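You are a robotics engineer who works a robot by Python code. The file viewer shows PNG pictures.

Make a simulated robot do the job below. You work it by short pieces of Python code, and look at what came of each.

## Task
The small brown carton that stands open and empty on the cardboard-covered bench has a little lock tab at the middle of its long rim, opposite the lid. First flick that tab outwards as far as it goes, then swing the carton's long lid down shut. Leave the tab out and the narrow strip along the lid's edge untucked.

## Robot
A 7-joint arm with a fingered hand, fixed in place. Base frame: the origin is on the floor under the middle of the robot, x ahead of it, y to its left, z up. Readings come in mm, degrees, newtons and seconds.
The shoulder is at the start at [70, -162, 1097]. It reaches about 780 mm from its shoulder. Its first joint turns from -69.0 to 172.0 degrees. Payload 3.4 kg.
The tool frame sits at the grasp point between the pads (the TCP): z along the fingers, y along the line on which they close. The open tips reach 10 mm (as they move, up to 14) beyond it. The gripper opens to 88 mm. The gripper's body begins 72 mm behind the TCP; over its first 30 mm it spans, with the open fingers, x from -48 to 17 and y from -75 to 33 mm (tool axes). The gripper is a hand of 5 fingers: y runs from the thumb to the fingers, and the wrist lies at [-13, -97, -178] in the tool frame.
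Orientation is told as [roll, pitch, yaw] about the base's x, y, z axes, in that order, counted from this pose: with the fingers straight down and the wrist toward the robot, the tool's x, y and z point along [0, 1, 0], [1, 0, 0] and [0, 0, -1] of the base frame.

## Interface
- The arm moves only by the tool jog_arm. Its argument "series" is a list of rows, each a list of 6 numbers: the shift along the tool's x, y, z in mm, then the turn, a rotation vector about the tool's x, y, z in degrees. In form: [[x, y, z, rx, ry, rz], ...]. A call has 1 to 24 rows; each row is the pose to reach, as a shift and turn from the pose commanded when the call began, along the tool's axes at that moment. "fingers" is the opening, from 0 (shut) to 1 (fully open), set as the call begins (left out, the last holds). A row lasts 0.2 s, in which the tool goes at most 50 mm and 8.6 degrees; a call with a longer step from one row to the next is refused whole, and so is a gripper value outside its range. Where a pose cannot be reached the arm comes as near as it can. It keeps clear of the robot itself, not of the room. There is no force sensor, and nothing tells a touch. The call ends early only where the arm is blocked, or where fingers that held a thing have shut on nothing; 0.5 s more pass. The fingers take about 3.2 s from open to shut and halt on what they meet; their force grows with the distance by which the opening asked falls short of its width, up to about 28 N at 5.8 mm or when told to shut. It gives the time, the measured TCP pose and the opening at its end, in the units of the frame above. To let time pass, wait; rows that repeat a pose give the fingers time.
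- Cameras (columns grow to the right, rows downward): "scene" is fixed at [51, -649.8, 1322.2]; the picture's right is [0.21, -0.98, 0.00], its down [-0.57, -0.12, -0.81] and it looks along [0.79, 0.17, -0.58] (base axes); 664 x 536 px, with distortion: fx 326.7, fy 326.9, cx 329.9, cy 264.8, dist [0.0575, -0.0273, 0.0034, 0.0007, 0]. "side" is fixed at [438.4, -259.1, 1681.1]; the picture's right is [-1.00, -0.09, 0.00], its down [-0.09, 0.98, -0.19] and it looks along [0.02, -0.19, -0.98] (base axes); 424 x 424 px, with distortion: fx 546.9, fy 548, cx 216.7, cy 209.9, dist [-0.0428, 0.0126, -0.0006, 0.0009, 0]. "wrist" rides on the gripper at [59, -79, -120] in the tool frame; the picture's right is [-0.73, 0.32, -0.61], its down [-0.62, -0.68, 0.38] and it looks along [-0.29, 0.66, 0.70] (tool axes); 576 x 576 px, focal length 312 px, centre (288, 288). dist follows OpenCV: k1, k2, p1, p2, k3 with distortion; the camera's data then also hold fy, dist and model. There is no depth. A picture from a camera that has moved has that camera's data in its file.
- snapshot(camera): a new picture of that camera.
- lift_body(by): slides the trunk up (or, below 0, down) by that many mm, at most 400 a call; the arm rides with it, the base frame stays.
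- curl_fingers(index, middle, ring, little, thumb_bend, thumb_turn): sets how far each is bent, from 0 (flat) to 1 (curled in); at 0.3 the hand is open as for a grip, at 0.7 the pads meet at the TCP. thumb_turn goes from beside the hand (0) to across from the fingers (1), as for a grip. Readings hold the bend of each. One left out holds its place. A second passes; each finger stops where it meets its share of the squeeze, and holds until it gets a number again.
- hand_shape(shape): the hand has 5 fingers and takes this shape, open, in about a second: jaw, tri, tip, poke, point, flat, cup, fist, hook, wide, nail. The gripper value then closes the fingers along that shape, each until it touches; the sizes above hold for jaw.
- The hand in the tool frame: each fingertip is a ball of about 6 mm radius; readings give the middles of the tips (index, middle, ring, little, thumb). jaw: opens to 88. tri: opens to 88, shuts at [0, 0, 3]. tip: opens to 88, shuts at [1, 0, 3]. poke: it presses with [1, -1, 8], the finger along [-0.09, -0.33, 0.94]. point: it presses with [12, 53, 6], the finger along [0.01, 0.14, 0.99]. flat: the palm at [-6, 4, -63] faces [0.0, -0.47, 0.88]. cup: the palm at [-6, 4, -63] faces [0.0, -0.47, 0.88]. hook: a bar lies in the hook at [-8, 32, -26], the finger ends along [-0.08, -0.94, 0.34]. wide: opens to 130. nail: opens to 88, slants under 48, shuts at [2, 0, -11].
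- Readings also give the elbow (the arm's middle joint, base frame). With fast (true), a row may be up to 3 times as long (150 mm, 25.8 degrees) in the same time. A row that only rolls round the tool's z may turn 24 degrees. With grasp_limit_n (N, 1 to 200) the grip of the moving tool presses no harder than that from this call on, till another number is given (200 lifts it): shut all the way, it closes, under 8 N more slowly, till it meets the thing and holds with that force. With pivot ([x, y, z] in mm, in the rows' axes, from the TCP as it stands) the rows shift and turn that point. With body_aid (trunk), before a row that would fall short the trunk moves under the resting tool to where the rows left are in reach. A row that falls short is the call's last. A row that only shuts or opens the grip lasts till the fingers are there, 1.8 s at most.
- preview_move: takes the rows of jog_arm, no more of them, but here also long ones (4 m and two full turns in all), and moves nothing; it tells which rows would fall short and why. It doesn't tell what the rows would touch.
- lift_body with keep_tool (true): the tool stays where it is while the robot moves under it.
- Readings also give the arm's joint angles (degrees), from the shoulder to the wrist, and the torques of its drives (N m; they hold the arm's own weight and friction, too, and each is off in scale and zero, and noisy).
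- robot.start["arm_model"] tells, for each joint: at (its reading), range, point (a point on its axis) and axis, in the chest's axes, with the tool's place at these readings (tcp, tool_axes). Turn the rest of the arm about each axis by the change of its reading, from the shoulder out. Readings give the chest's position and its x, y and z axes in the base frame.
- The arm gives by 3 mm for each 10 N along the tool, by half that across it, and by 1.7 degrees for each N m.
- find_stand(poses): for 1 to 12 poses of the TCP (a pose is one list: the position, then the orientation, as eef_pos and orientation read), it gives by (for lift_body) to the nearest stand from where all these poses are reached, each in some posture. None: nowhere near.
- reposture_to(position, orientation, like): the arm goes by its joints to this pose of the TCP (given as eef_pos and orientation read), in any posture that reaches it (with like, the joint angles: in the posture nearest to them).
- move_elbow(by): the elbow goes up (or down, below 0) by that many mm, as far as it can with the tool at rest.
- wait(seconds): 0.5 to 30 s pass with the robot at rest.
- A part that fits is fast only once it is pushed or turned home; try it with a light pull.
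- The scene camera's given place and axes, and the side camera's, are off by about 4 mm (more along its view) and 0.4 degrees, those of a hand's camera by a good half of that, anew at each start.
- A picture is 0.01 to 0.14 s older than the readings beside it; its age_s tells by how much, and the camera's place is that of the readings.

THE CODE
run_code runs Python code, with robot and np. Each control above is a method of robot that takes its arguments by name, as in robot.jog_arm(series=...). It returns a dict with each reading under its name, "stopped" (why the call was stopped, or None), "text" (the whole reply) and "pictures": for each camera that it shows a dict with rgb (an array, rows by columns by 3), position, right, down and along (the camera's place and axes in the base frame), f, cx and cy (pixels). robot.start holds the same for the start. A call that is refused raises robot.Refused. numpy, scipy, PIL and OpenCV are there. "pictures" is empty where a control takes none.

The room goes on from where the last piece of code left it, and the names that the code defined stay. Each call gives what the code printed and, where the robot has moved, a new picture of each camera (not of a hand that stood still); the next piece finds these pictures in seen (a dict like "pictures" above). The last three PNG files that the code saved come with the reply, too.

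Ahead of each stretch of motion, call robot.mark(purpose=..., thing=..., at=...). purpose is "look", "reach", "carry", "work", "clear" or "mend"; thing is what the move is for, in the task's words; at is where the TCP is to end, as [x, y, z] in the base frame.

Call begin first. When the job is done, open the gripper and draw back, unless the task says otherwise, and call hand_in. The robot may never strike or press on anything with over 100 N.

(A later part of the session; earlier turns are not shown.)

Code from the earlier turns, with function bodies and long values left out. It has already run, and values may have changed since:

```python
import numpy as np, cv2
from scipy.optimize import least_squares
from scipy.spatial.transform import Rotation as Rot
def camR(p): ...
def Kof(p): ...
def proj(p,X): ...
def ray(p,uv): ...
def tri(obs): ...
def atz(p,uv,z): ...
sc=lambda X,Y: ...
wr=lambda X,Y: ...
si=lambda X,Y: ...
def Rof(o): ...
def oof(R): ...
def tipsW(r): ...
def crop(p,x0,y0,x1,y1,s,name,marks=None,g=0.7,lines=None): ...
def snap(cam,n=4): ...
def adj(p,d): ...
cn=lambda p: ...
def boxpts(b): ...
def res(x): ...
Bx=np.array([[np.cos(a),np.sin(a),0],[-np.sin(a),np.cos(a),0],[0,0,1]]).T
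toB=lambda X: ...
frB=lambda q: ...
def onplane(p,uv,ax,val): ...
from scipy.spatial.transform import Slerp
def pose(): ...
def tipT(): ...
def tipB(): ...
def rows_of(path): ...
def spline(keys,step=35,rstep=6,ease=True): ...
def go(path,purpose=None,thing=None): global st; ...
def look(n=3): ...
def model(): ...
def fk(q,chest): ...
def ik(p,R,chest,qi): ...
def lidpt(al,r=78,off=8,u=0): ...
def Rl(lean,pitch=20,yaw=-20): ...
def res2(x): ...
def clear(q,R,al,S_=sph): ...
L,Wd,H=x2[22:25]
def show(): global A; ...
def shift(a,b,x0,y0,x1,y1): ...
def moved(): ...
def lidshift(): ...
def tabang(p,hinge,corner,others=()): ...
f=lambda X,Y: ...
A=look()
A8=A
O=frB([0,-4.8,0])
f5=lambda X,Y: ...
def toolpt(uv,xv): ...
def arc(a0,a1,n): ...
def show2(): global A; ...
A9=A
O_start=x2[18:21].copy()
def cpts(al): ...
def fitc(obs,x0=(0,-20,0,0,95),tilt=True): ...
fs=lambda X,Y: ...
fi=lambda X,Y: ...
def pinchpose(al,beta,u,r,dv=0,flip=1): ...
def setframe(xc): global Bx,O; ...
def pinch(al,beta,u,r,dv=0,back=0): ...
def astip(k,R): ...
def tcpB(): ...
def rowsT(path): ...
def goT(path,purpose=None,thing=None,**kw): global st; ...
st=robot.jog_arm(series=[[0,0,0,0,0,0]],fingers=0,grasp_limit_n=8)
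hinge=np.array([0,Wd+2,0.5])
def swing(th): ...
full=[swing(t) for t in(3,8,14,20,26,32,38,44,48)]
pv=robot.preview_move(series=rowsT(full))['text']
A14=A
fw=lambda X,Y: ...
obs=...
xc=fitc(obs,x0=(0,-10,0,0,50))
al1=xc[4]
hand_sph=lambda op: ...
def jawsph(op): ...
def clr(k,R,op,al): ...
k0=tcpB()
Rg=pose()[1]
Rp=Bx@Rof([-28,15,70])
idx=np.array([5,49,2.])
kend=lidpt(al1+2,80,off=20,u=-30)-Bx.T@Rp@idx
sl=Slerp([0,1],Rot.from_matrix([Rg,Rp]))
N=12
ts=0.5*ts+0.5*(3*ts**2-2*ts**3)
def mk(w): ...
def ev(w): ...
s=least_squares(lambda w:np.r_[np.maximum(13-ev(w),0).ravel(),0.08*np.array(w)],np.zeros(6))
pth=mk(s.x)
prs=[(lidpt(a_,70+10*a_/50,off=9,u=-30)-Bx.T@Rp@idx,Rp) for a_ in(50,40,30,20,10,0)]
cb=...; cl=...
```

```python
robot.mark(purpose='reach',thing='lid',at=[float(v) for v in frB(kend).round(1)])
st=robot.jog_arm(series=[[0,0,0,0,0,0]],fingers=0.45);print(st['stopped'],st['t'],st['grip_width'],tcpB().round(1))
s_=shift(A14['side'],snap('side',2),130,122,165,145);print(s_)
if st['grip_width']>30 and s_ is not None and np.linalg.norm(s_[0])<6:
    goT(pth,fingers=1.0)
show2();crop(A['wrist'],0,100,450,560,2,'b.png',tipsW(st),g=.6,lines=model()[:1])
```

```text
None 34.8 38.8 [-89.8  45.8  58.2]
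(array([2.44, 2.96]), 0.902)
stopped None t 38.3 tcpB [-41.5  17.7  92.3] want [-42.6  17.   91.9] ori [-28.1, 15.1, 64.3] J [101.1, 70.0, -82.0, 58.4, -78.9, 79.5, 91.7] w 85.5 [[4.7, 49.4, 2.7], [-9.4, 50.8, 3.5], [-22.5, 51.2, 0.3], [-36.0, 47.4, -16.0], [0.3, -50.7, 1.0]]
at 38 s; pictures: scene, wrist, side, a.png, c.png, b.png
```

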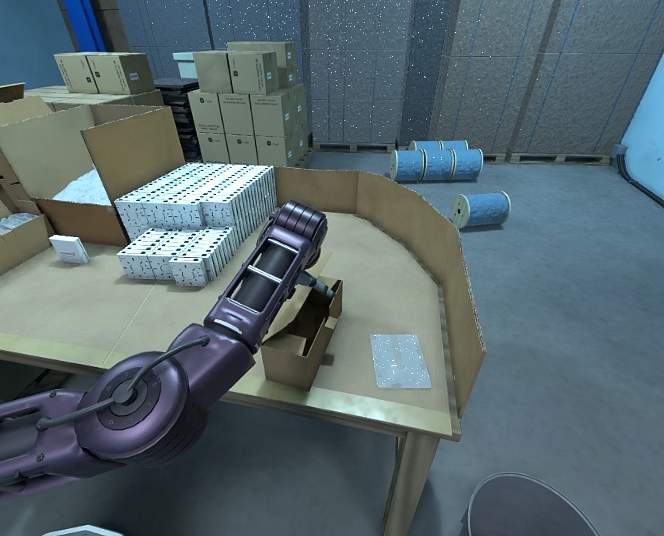

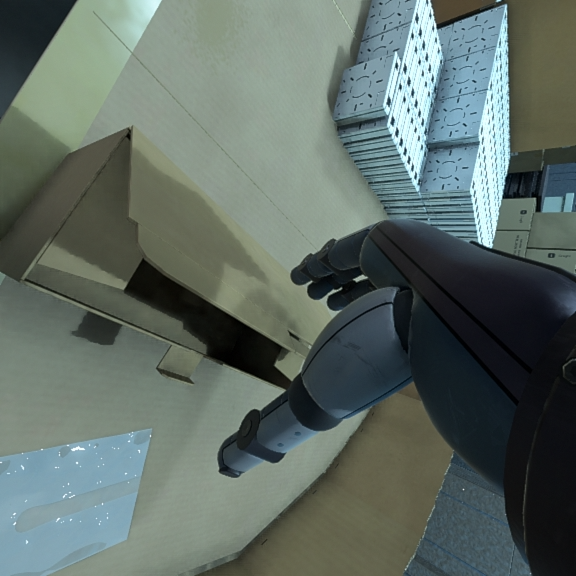

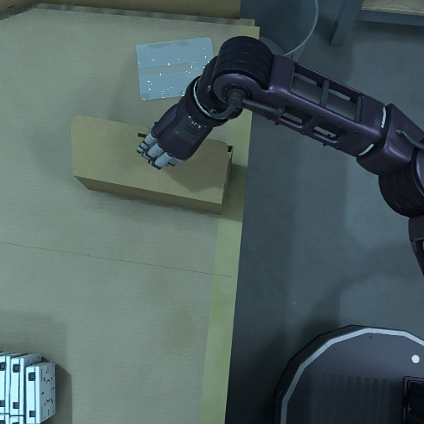

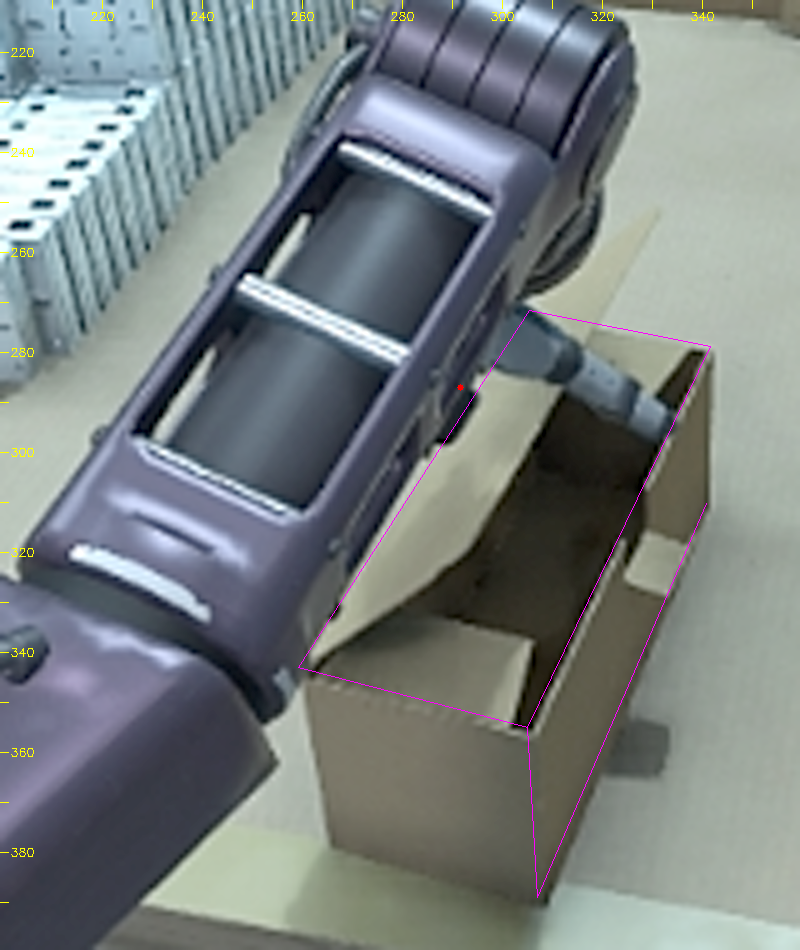

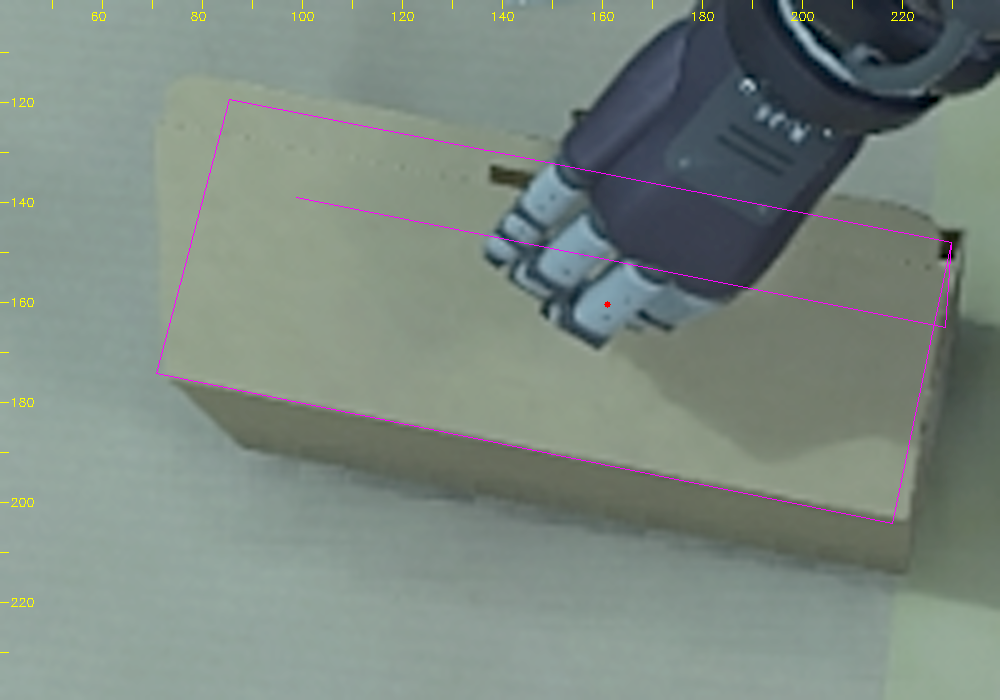

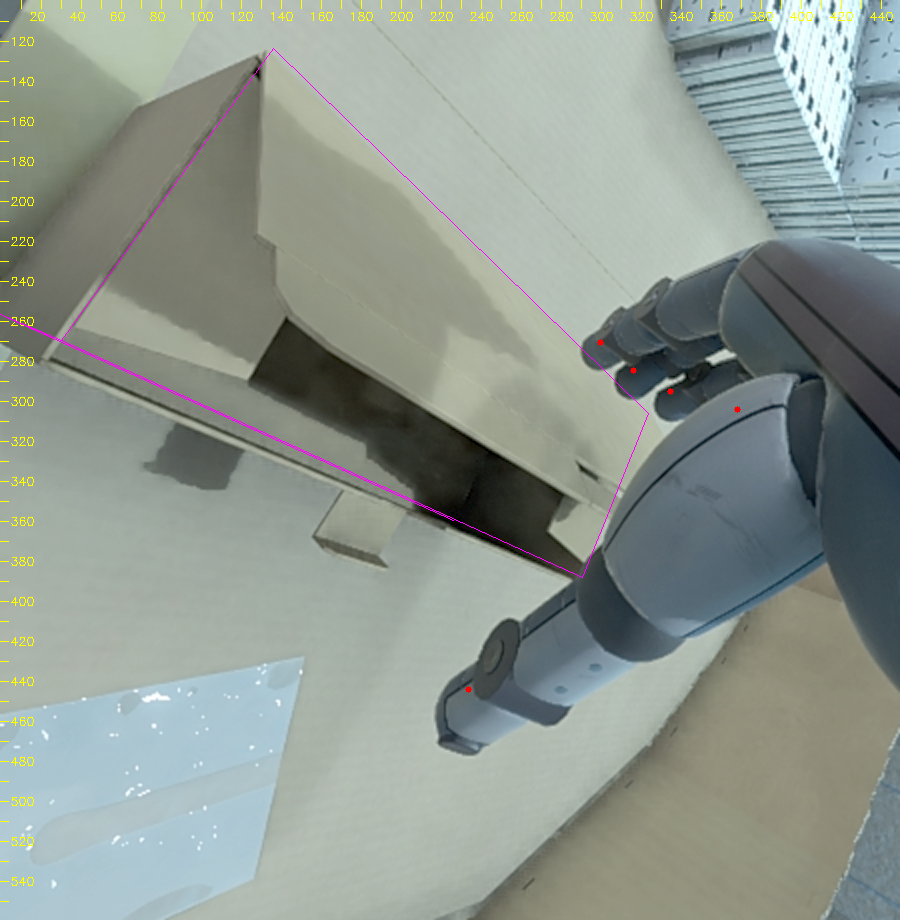

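```python
A15=A
obs=[(A['scene'],k,fs(*p),1) for k,p in dict(ff=(711,349),nf=(536,735),nh=(303,677),nhb=(331,845),nfb=(547,905),stripf=(660,207)).items()]+[(A['side'],k,fi(*p),1) for k,p in dict(nh=(912,520),fh=(170,380),fhb=(246,448),nhb=(908,573),nf=(964,231)).items()]+[(A['wrist'],k,fw(*p),.1) for k,p in dict(nh=(263,52),nf=(42,360),lidn=(258,235)).items()]
xc=fitc(obs,x0=(0,-10,0,0,50),tilt=False);setframe(xc);al1=xc[4]
print(tipB(),A['wrist']['position']-(pose()[0]+pose()[1]@[59,-79,-120]))
Rp=pose()[1]
pr=[(lidpt(a_,71+9*min(a_,50)/50,off=9,u=-24),Rp) for a_ in(54,48,42,35,28,21,15,10,6,3)]
pv=robot.preview_move(series=rows_of(pr))['text'];print(pv)
if pv.startswith('every') and abs(al1-50)<5:
    go(pr,'work','lid');print(st['joint torques'])
    show2();crop(A['wrist'],0,0,450,460,2,'b.png',tipsW(st),g=.6,lines=model()[:1])
```

```text
du,dv,yaw,tilt,lid [ -4.7 -11.5  -2.2   5.9  48.8] res [-0.7  0.1 -0.3  0.2 -0.2  0.3  0.   0.5 -0.5  0.3  0.  -0.2 -0.7 -1.2
  0.  -0.4 -0.3  0.2 -0.3 -0.2 -0.4  0.3 -0.6 -0.4 -0.2 -0.6 -0.3  0. ]
[-24.66013247  64.69073624  75.00742976] [ 0.04619502 -3.16159199  0.19098669]
every row is in reach
fingertips at the last pose, as now bent (base frame): [[539.0, -509.0, 840.0], [552.0, -512.0, 845.0], [563.0, -514.0, 853.0], [567.0, -514.0, 874.0], [501.0, -597.0, 869.0]]
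stopped None t 40.9 tipB [-24.7  25.3  12.9] ori [-28.1, 15.1, 64.3] J [96.4, 69.7, -88.8, 48.2, -70.4, 72.4, 79.0] idx [4.7, 49.4, 2.7]
[8.41, -1.24, 4.27, -0.4, 0.37, -0.15, 0.02]
at 41 s; pictures: scene, wrist, side, a.png, c.png, b.png
```

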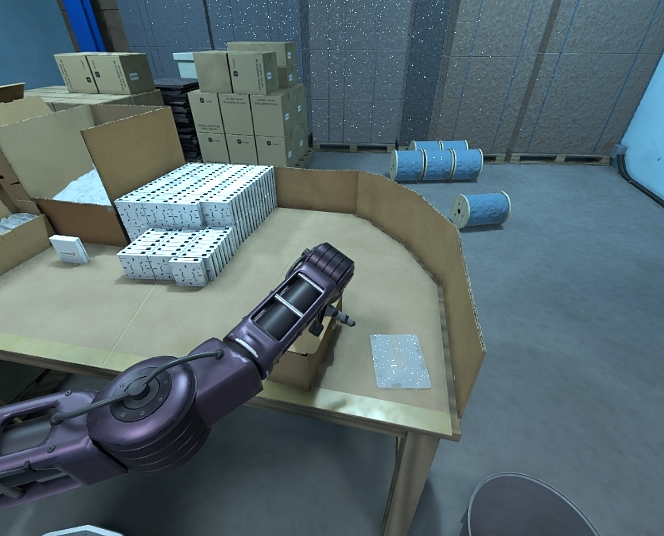

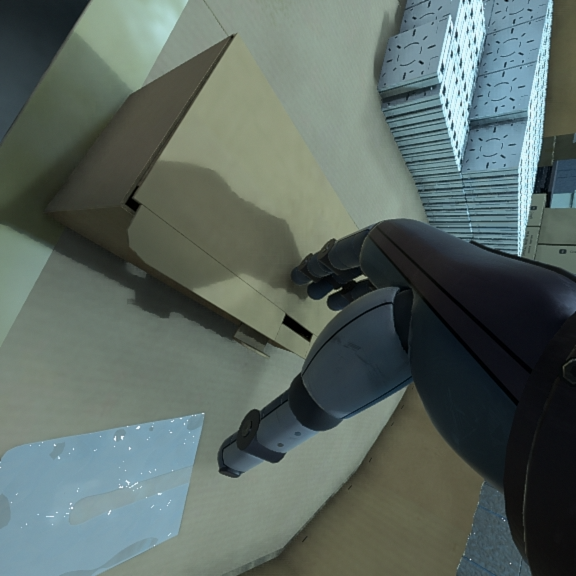

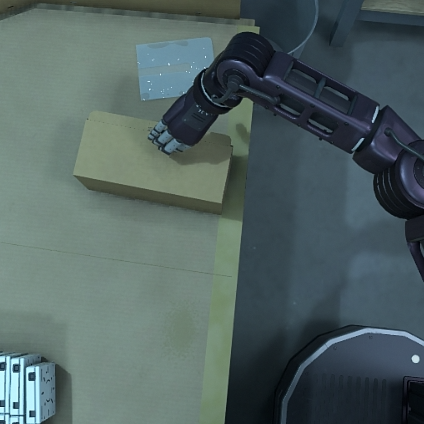

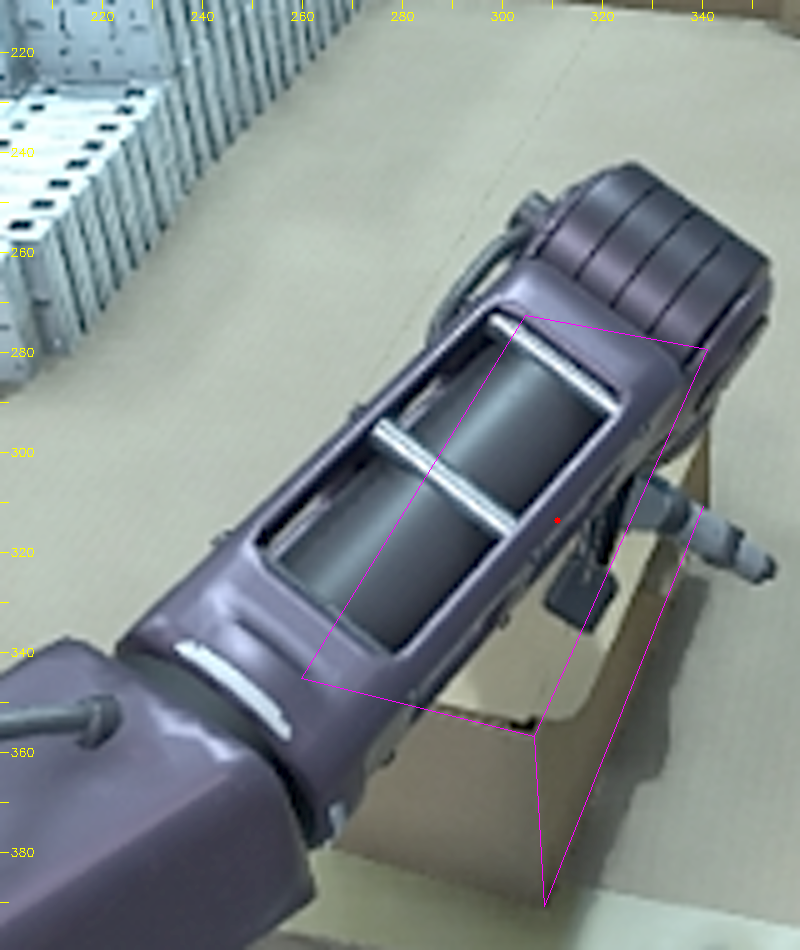

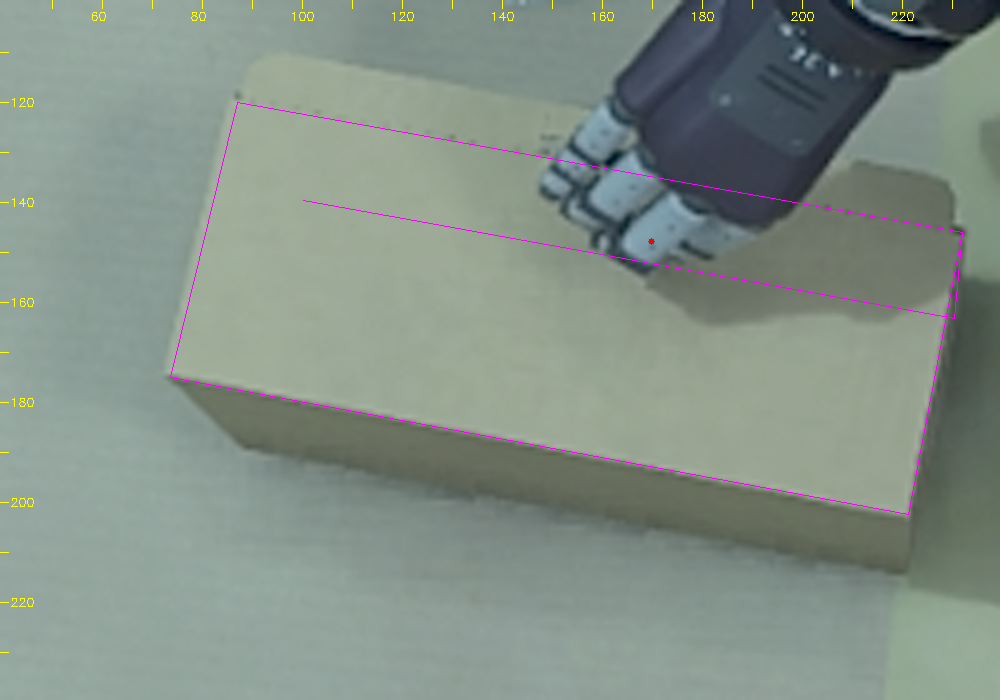

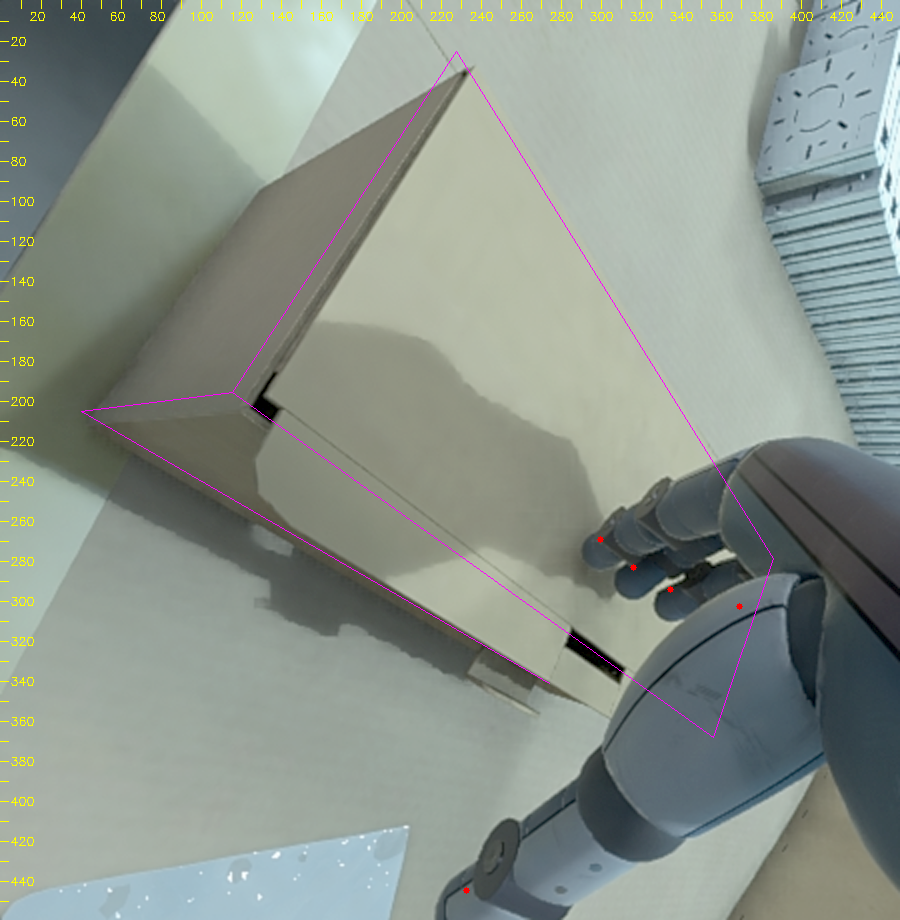

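```python
A16=A;st16=st;b=tipB()
go([(b+np.array([0,0,-d]),pose()[1]) for d in(2.5,4.5,6)],'work','lid');print(st16['joint torques'],st['joint torques'])
A=look()
crop(A16['wrist'],100,140,200,240,7,'a.png',g=.6);crop(A['wrist'],100,140,200,240,7,'b.png',g=.6);crop(A['scene'],275,320,345,400,10,'c.png',g=.6)
```

```text
stopped None t 41.9 tipB [-24.6  25.9  10.2] ori [-28.2, 14.8, 64.3] J [95.4, 69.9, -88.6, 48.5, -69.7, 71.6, 78.8] idx [4.2, 49.4, 2.6]
[8.41, -1.24, 4.27, -0.4, 0.37, -0.15, 0.02] [6.66, -0.4, 3.18, -0.58, 0.07, 0.05, -0.08]
at 42 s; pictures: scene, wrist, side, a.png, b.png, c.png
```

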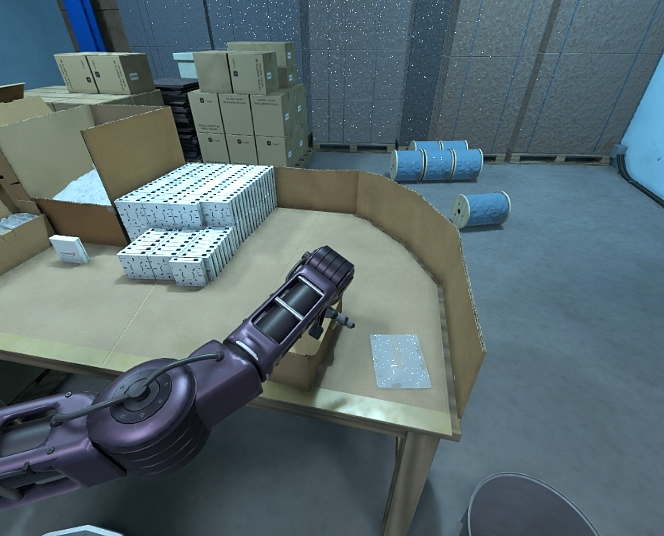

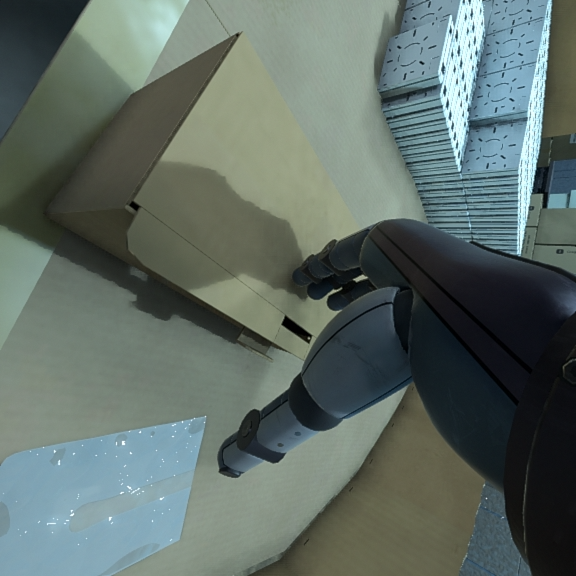

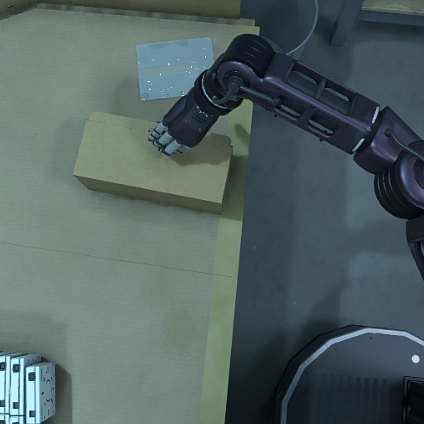

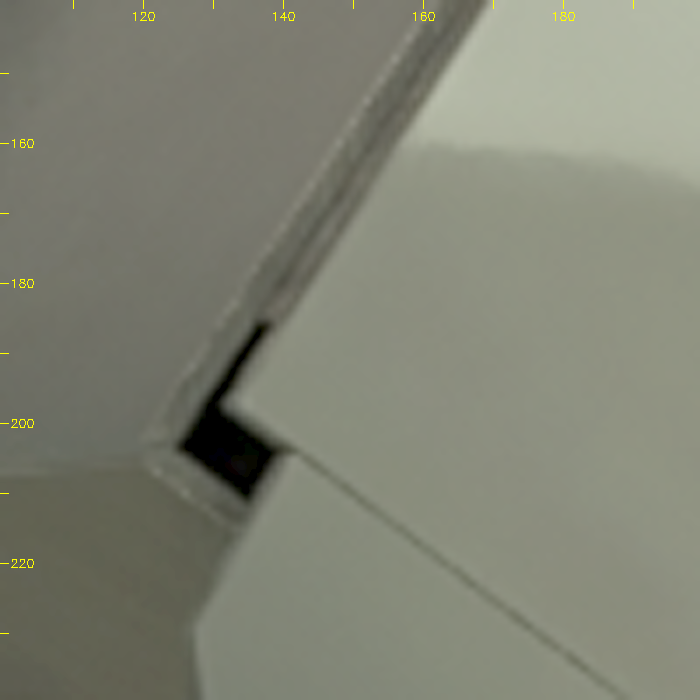

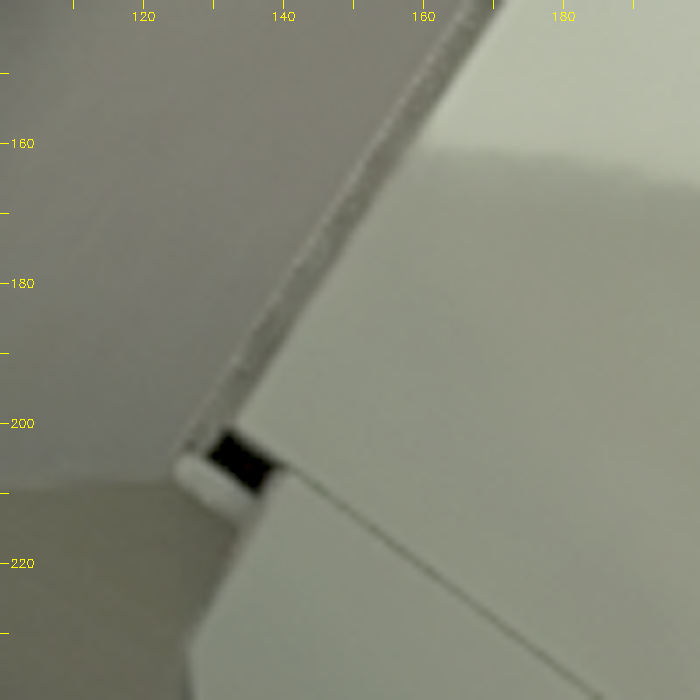

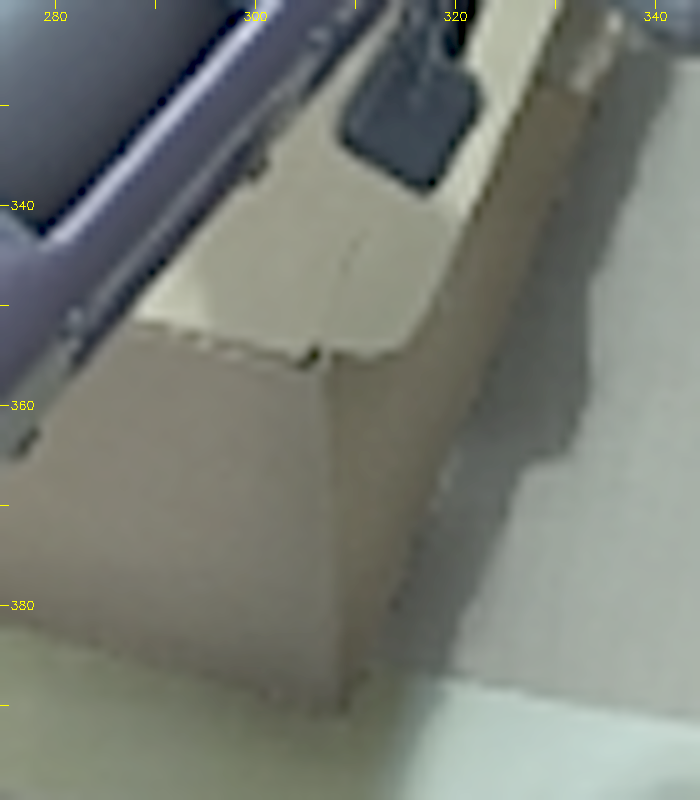

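```python
A17=A;b=tipB();Rc=pose()[1]
ret=[(b+np.array(d),Rc) for d in([0,0,10],[-2,1,30],[-12,8,58],[-34,22,85],[-65,42,106],[-100,64,121],[-132,84,131],[-152,96,136],[-160,100,138])]
pv=robot.preview_move(series=rows_of(ret))['text'];print(pv)
if pv.startswith('every'): go(ret,'clear','lid')
A=look(4)
crop(A['scene'],240,255,365,400,7,'a.png');crop(A['side'],55,95,250,230,6,'c.png');crop(A['wrist'],0,230,330,576,3,'b.png')
```

```text
would fall short: row 6, 7, 8, 9 (row 6: joint 1, 3, 6 at its end (1 is at the shoulder); short by 8.0 mm and 0.0 degrees; another posture of the arm reaches the last pose; with body_aid the robot looks for a place from which the rows are in reach)
fingertips at the last pose, as now bent (base frame): [[390.0, -395.0, 972.0], [402.0, -398.0, 977.0], [413.0, -400.0, 985.0], [418.0, -399.0, 1006.0], [351.0, -482.0, 1001.0]]
at 42 s; pictures: scene, wrist, side, a.png, c.png, b.png
```

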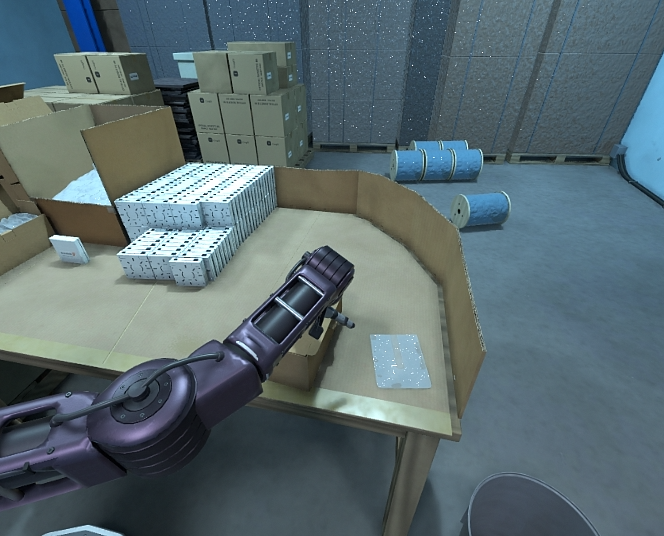

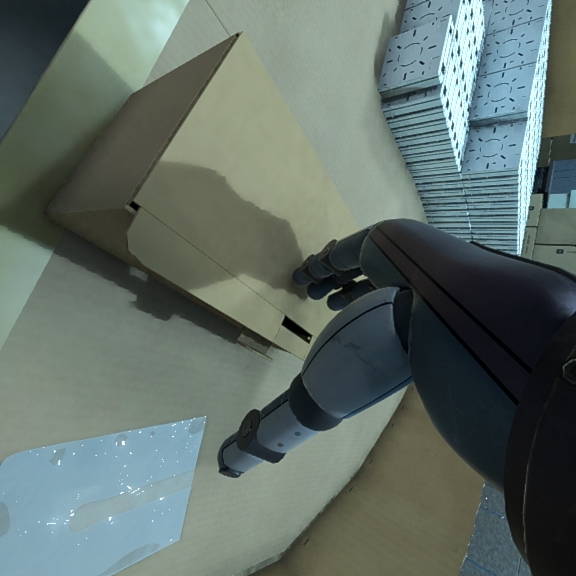

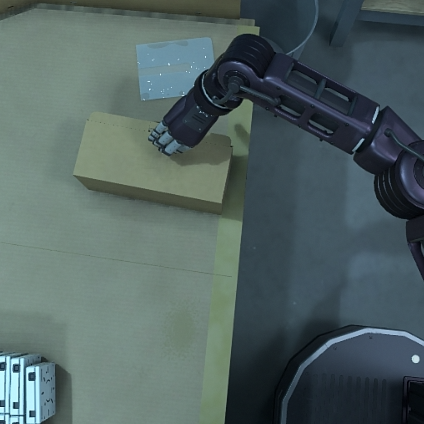

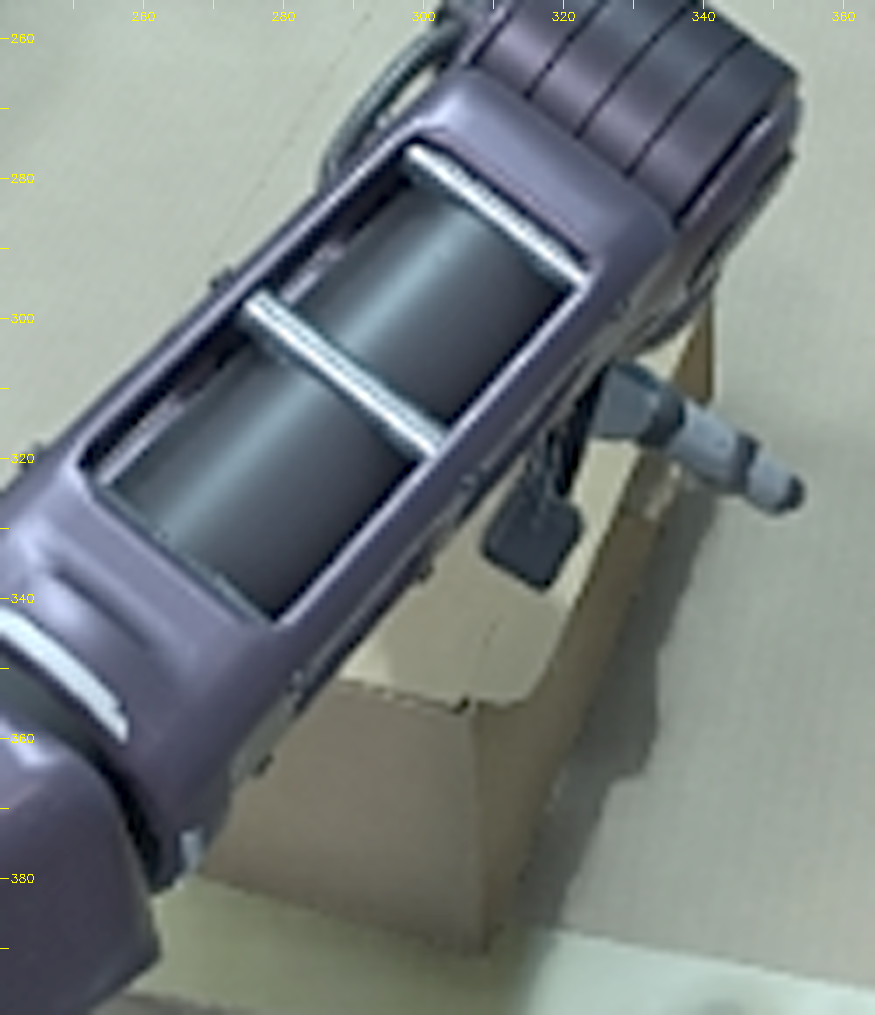

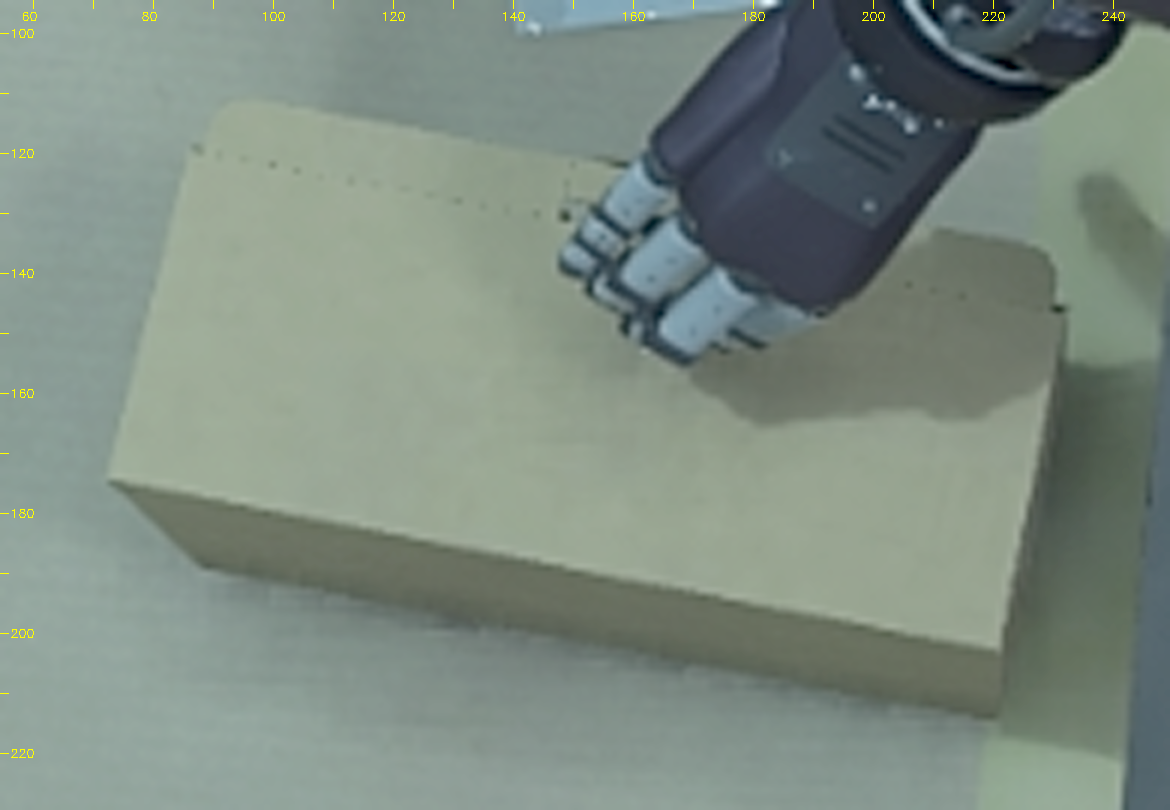

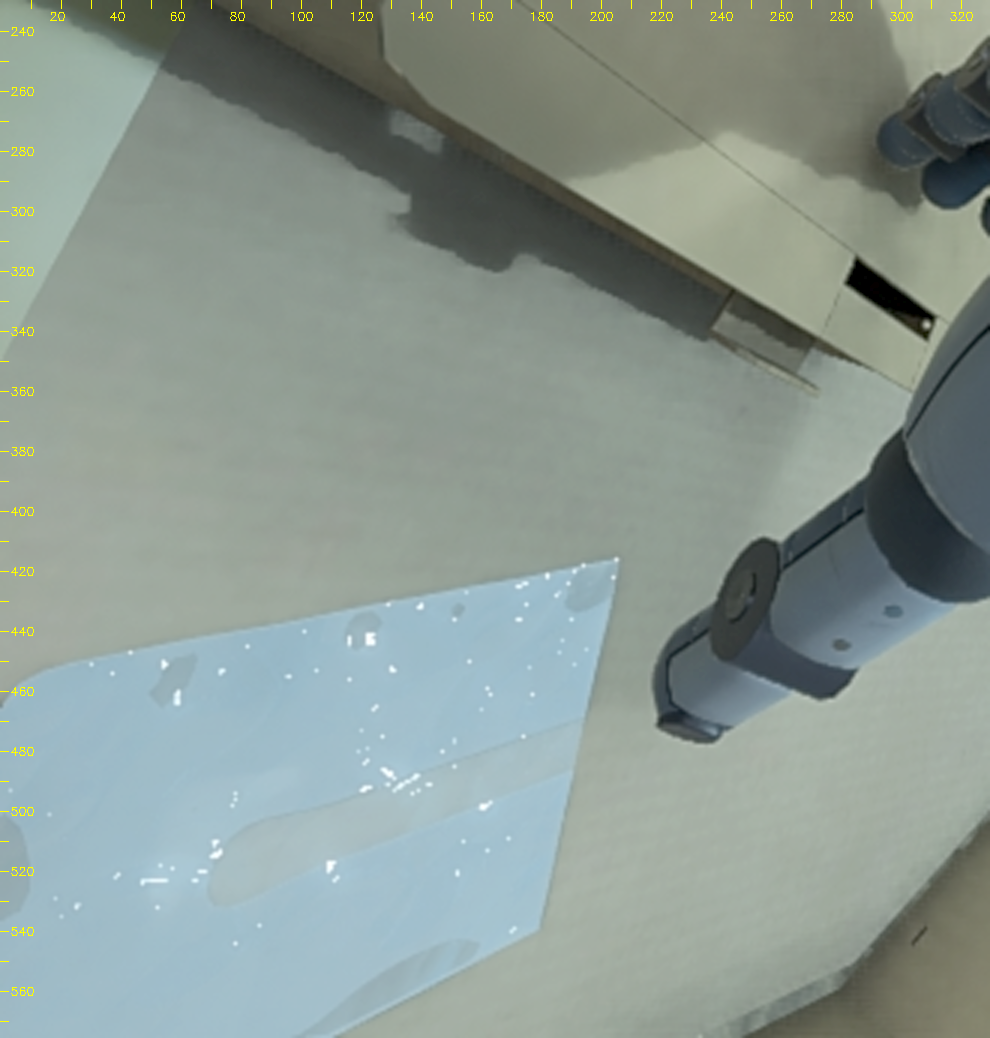

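```python
ds=([0,0,10],[-2,1,28],[-12,8,50],[-34,22,70],[-62,40,84],[-94,60,93],[-124,78,98],[-146,90,100],[-155,95,100])
for oe in([-42,5,62],[-48,8,70],[-35,-5,50]):
    sl=Slerp([0,1],Rot.from_matrix([Rc,Rof(oe)]))
    ret=[(b+np.array(d),sl(t).as_matrix()) for d,t in zip(ds,(0,.1,.25,.42,.6,.75,.88,.96,1))]
    cm=min(min(a.min() for a in clr(k-Bx.T@R@tipT(),R,1,0)) for k,R in ret[1:])
    pv=robot.preview_move(series=rows_of(ret))['text'];print(oe,cm,pv)
    if pv.startswith('every') and cm>15:
        go(ret,'clear','lid');break
A=look(4)
crop(A['scene'],240,255,365,400,7,'a.png');crop(A['side'],55,95,250,230,6,'c.png');crop(A['wrist'],0,230,330,576,3,'b.png')
```

```text
[-42, 5, 62] 29.294775524539247 every row is in reach
fingertips at the last pose, as now bent (base frame): [[394.0, -400.0, 934.0], [404.0, -404.0, 942.0], [413.0, -406.0, 953.0], [411.0, -406.0, 974.0], [349.0, -489.0, 947.0]]
stopped None t 44.8 tipB [-178.8  120.7  107.3] ori [-42.1, 5.0, 61.9] J [104.2, 108.7, -79.0, 114.3, -74.4, 65.1, 108.1] idx [4.9, 49.6, 2.4]
at 45 s; pictures: scene, wrist, side, a.png, c.png, b.png
```

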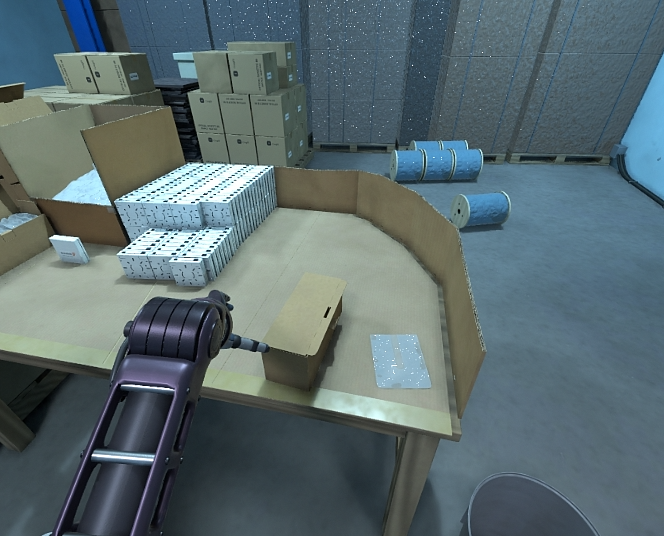

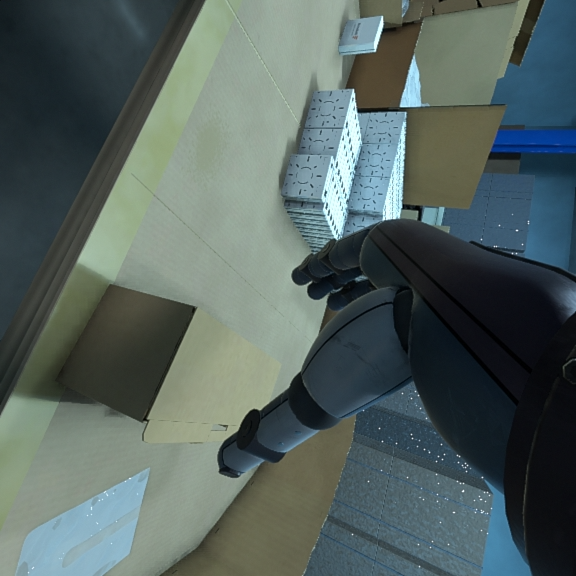

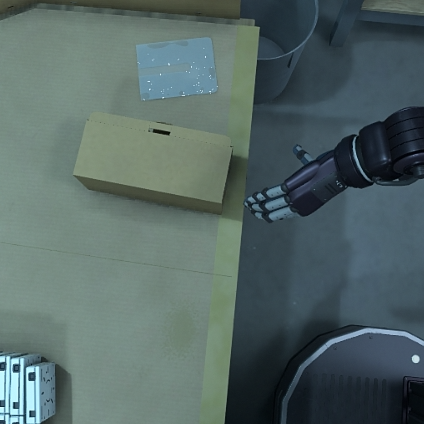

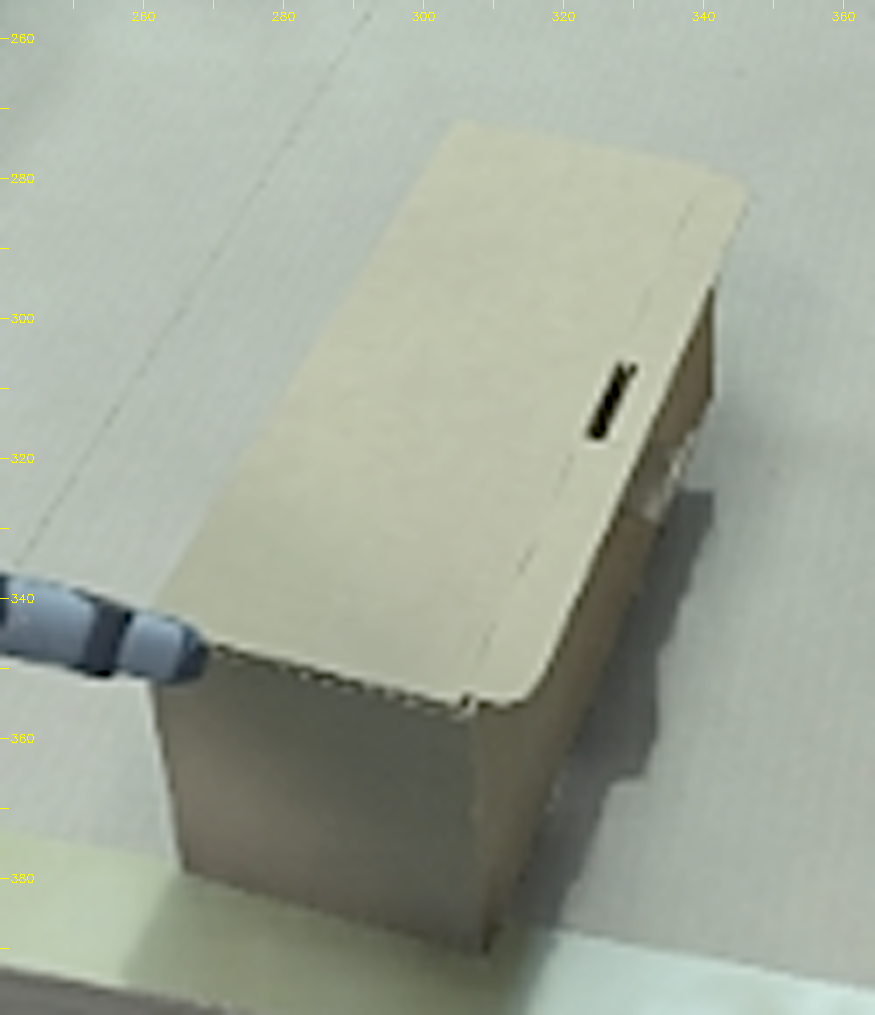

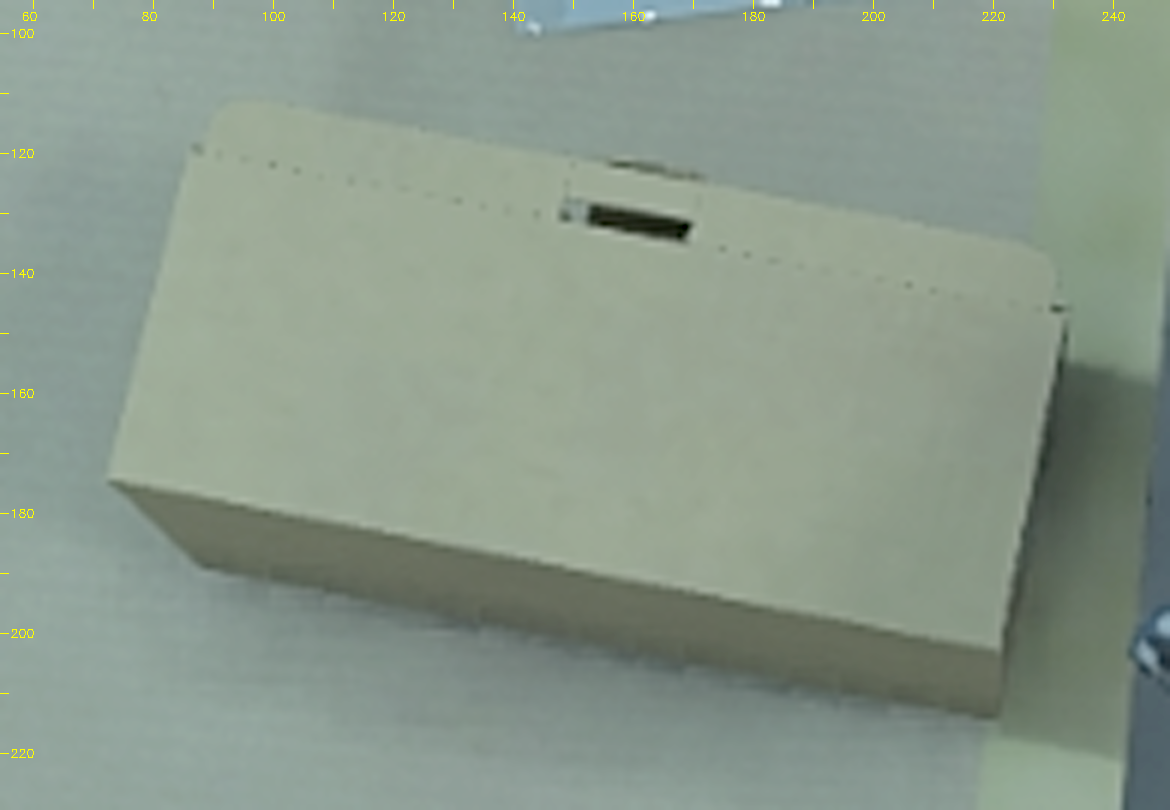

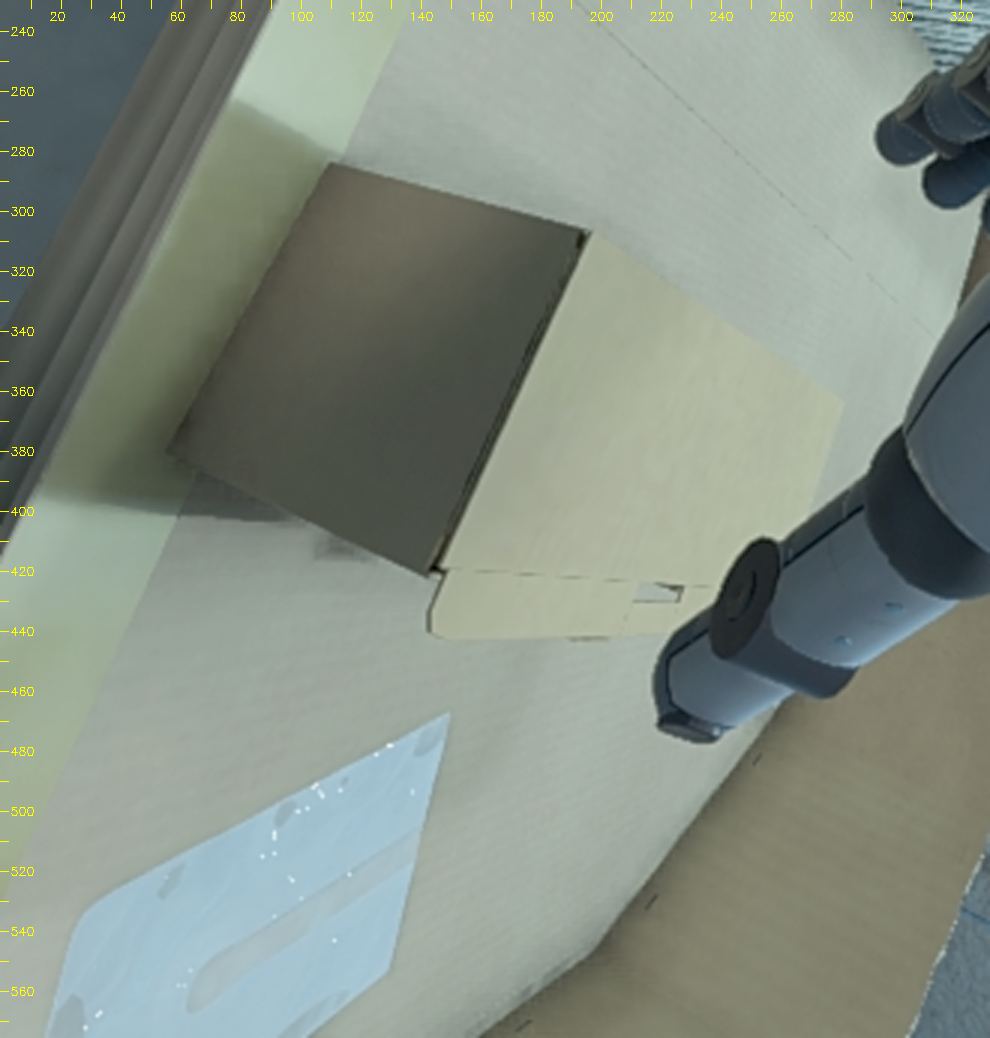

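```python
print('lid shift after release',shift(A17['side'],A['side'],82,105,110,128),shift(A17['scene'],A['scene'],300,348,322,362))
print('tab corner now',onplane(A['scene'],(240+655/7-.5,255+524/7-.5),0,-16.4).round(1), 'tongue tip',onplane(A['side'],(55+655/6-.5,95+165/6-.5),2,-14).round(1))
Ok,Bk=O.copy(),Bx.copy();setframe([0,-4.8,0])
print('tab corner at stop',onplane(A8['scene'],(240+637/7-.5,260+469/7-.5),0,-16.4).round(1),'tongue tip',onplane(A9['side'],fi(596,132),2,-14).round(1))
O,Bx=Ok,Bk;print('carton moved',np.linalg.norm(O-O_start).round(1),xc[2].round(1),st['grip_width'])
```

```text
lid shift after release (array([ 0.61, -0.1 ]), 0.933) (array([ 0.53, -0.01]), 0.948)
tab corner now [-16.4 -20.8 -28. ] tongue tip [ -1.5 -24.4 -14. ]
tab corner at stop [-16.4 -19.7 -26.8] tongue tip [ -0.1 -23.  -14. ]
carton moved 12.4 -2.2 85.5
at 45 s; pictures: none, as the robot has not moved
```

Request:
hand_in()

```text
Handed in.
```

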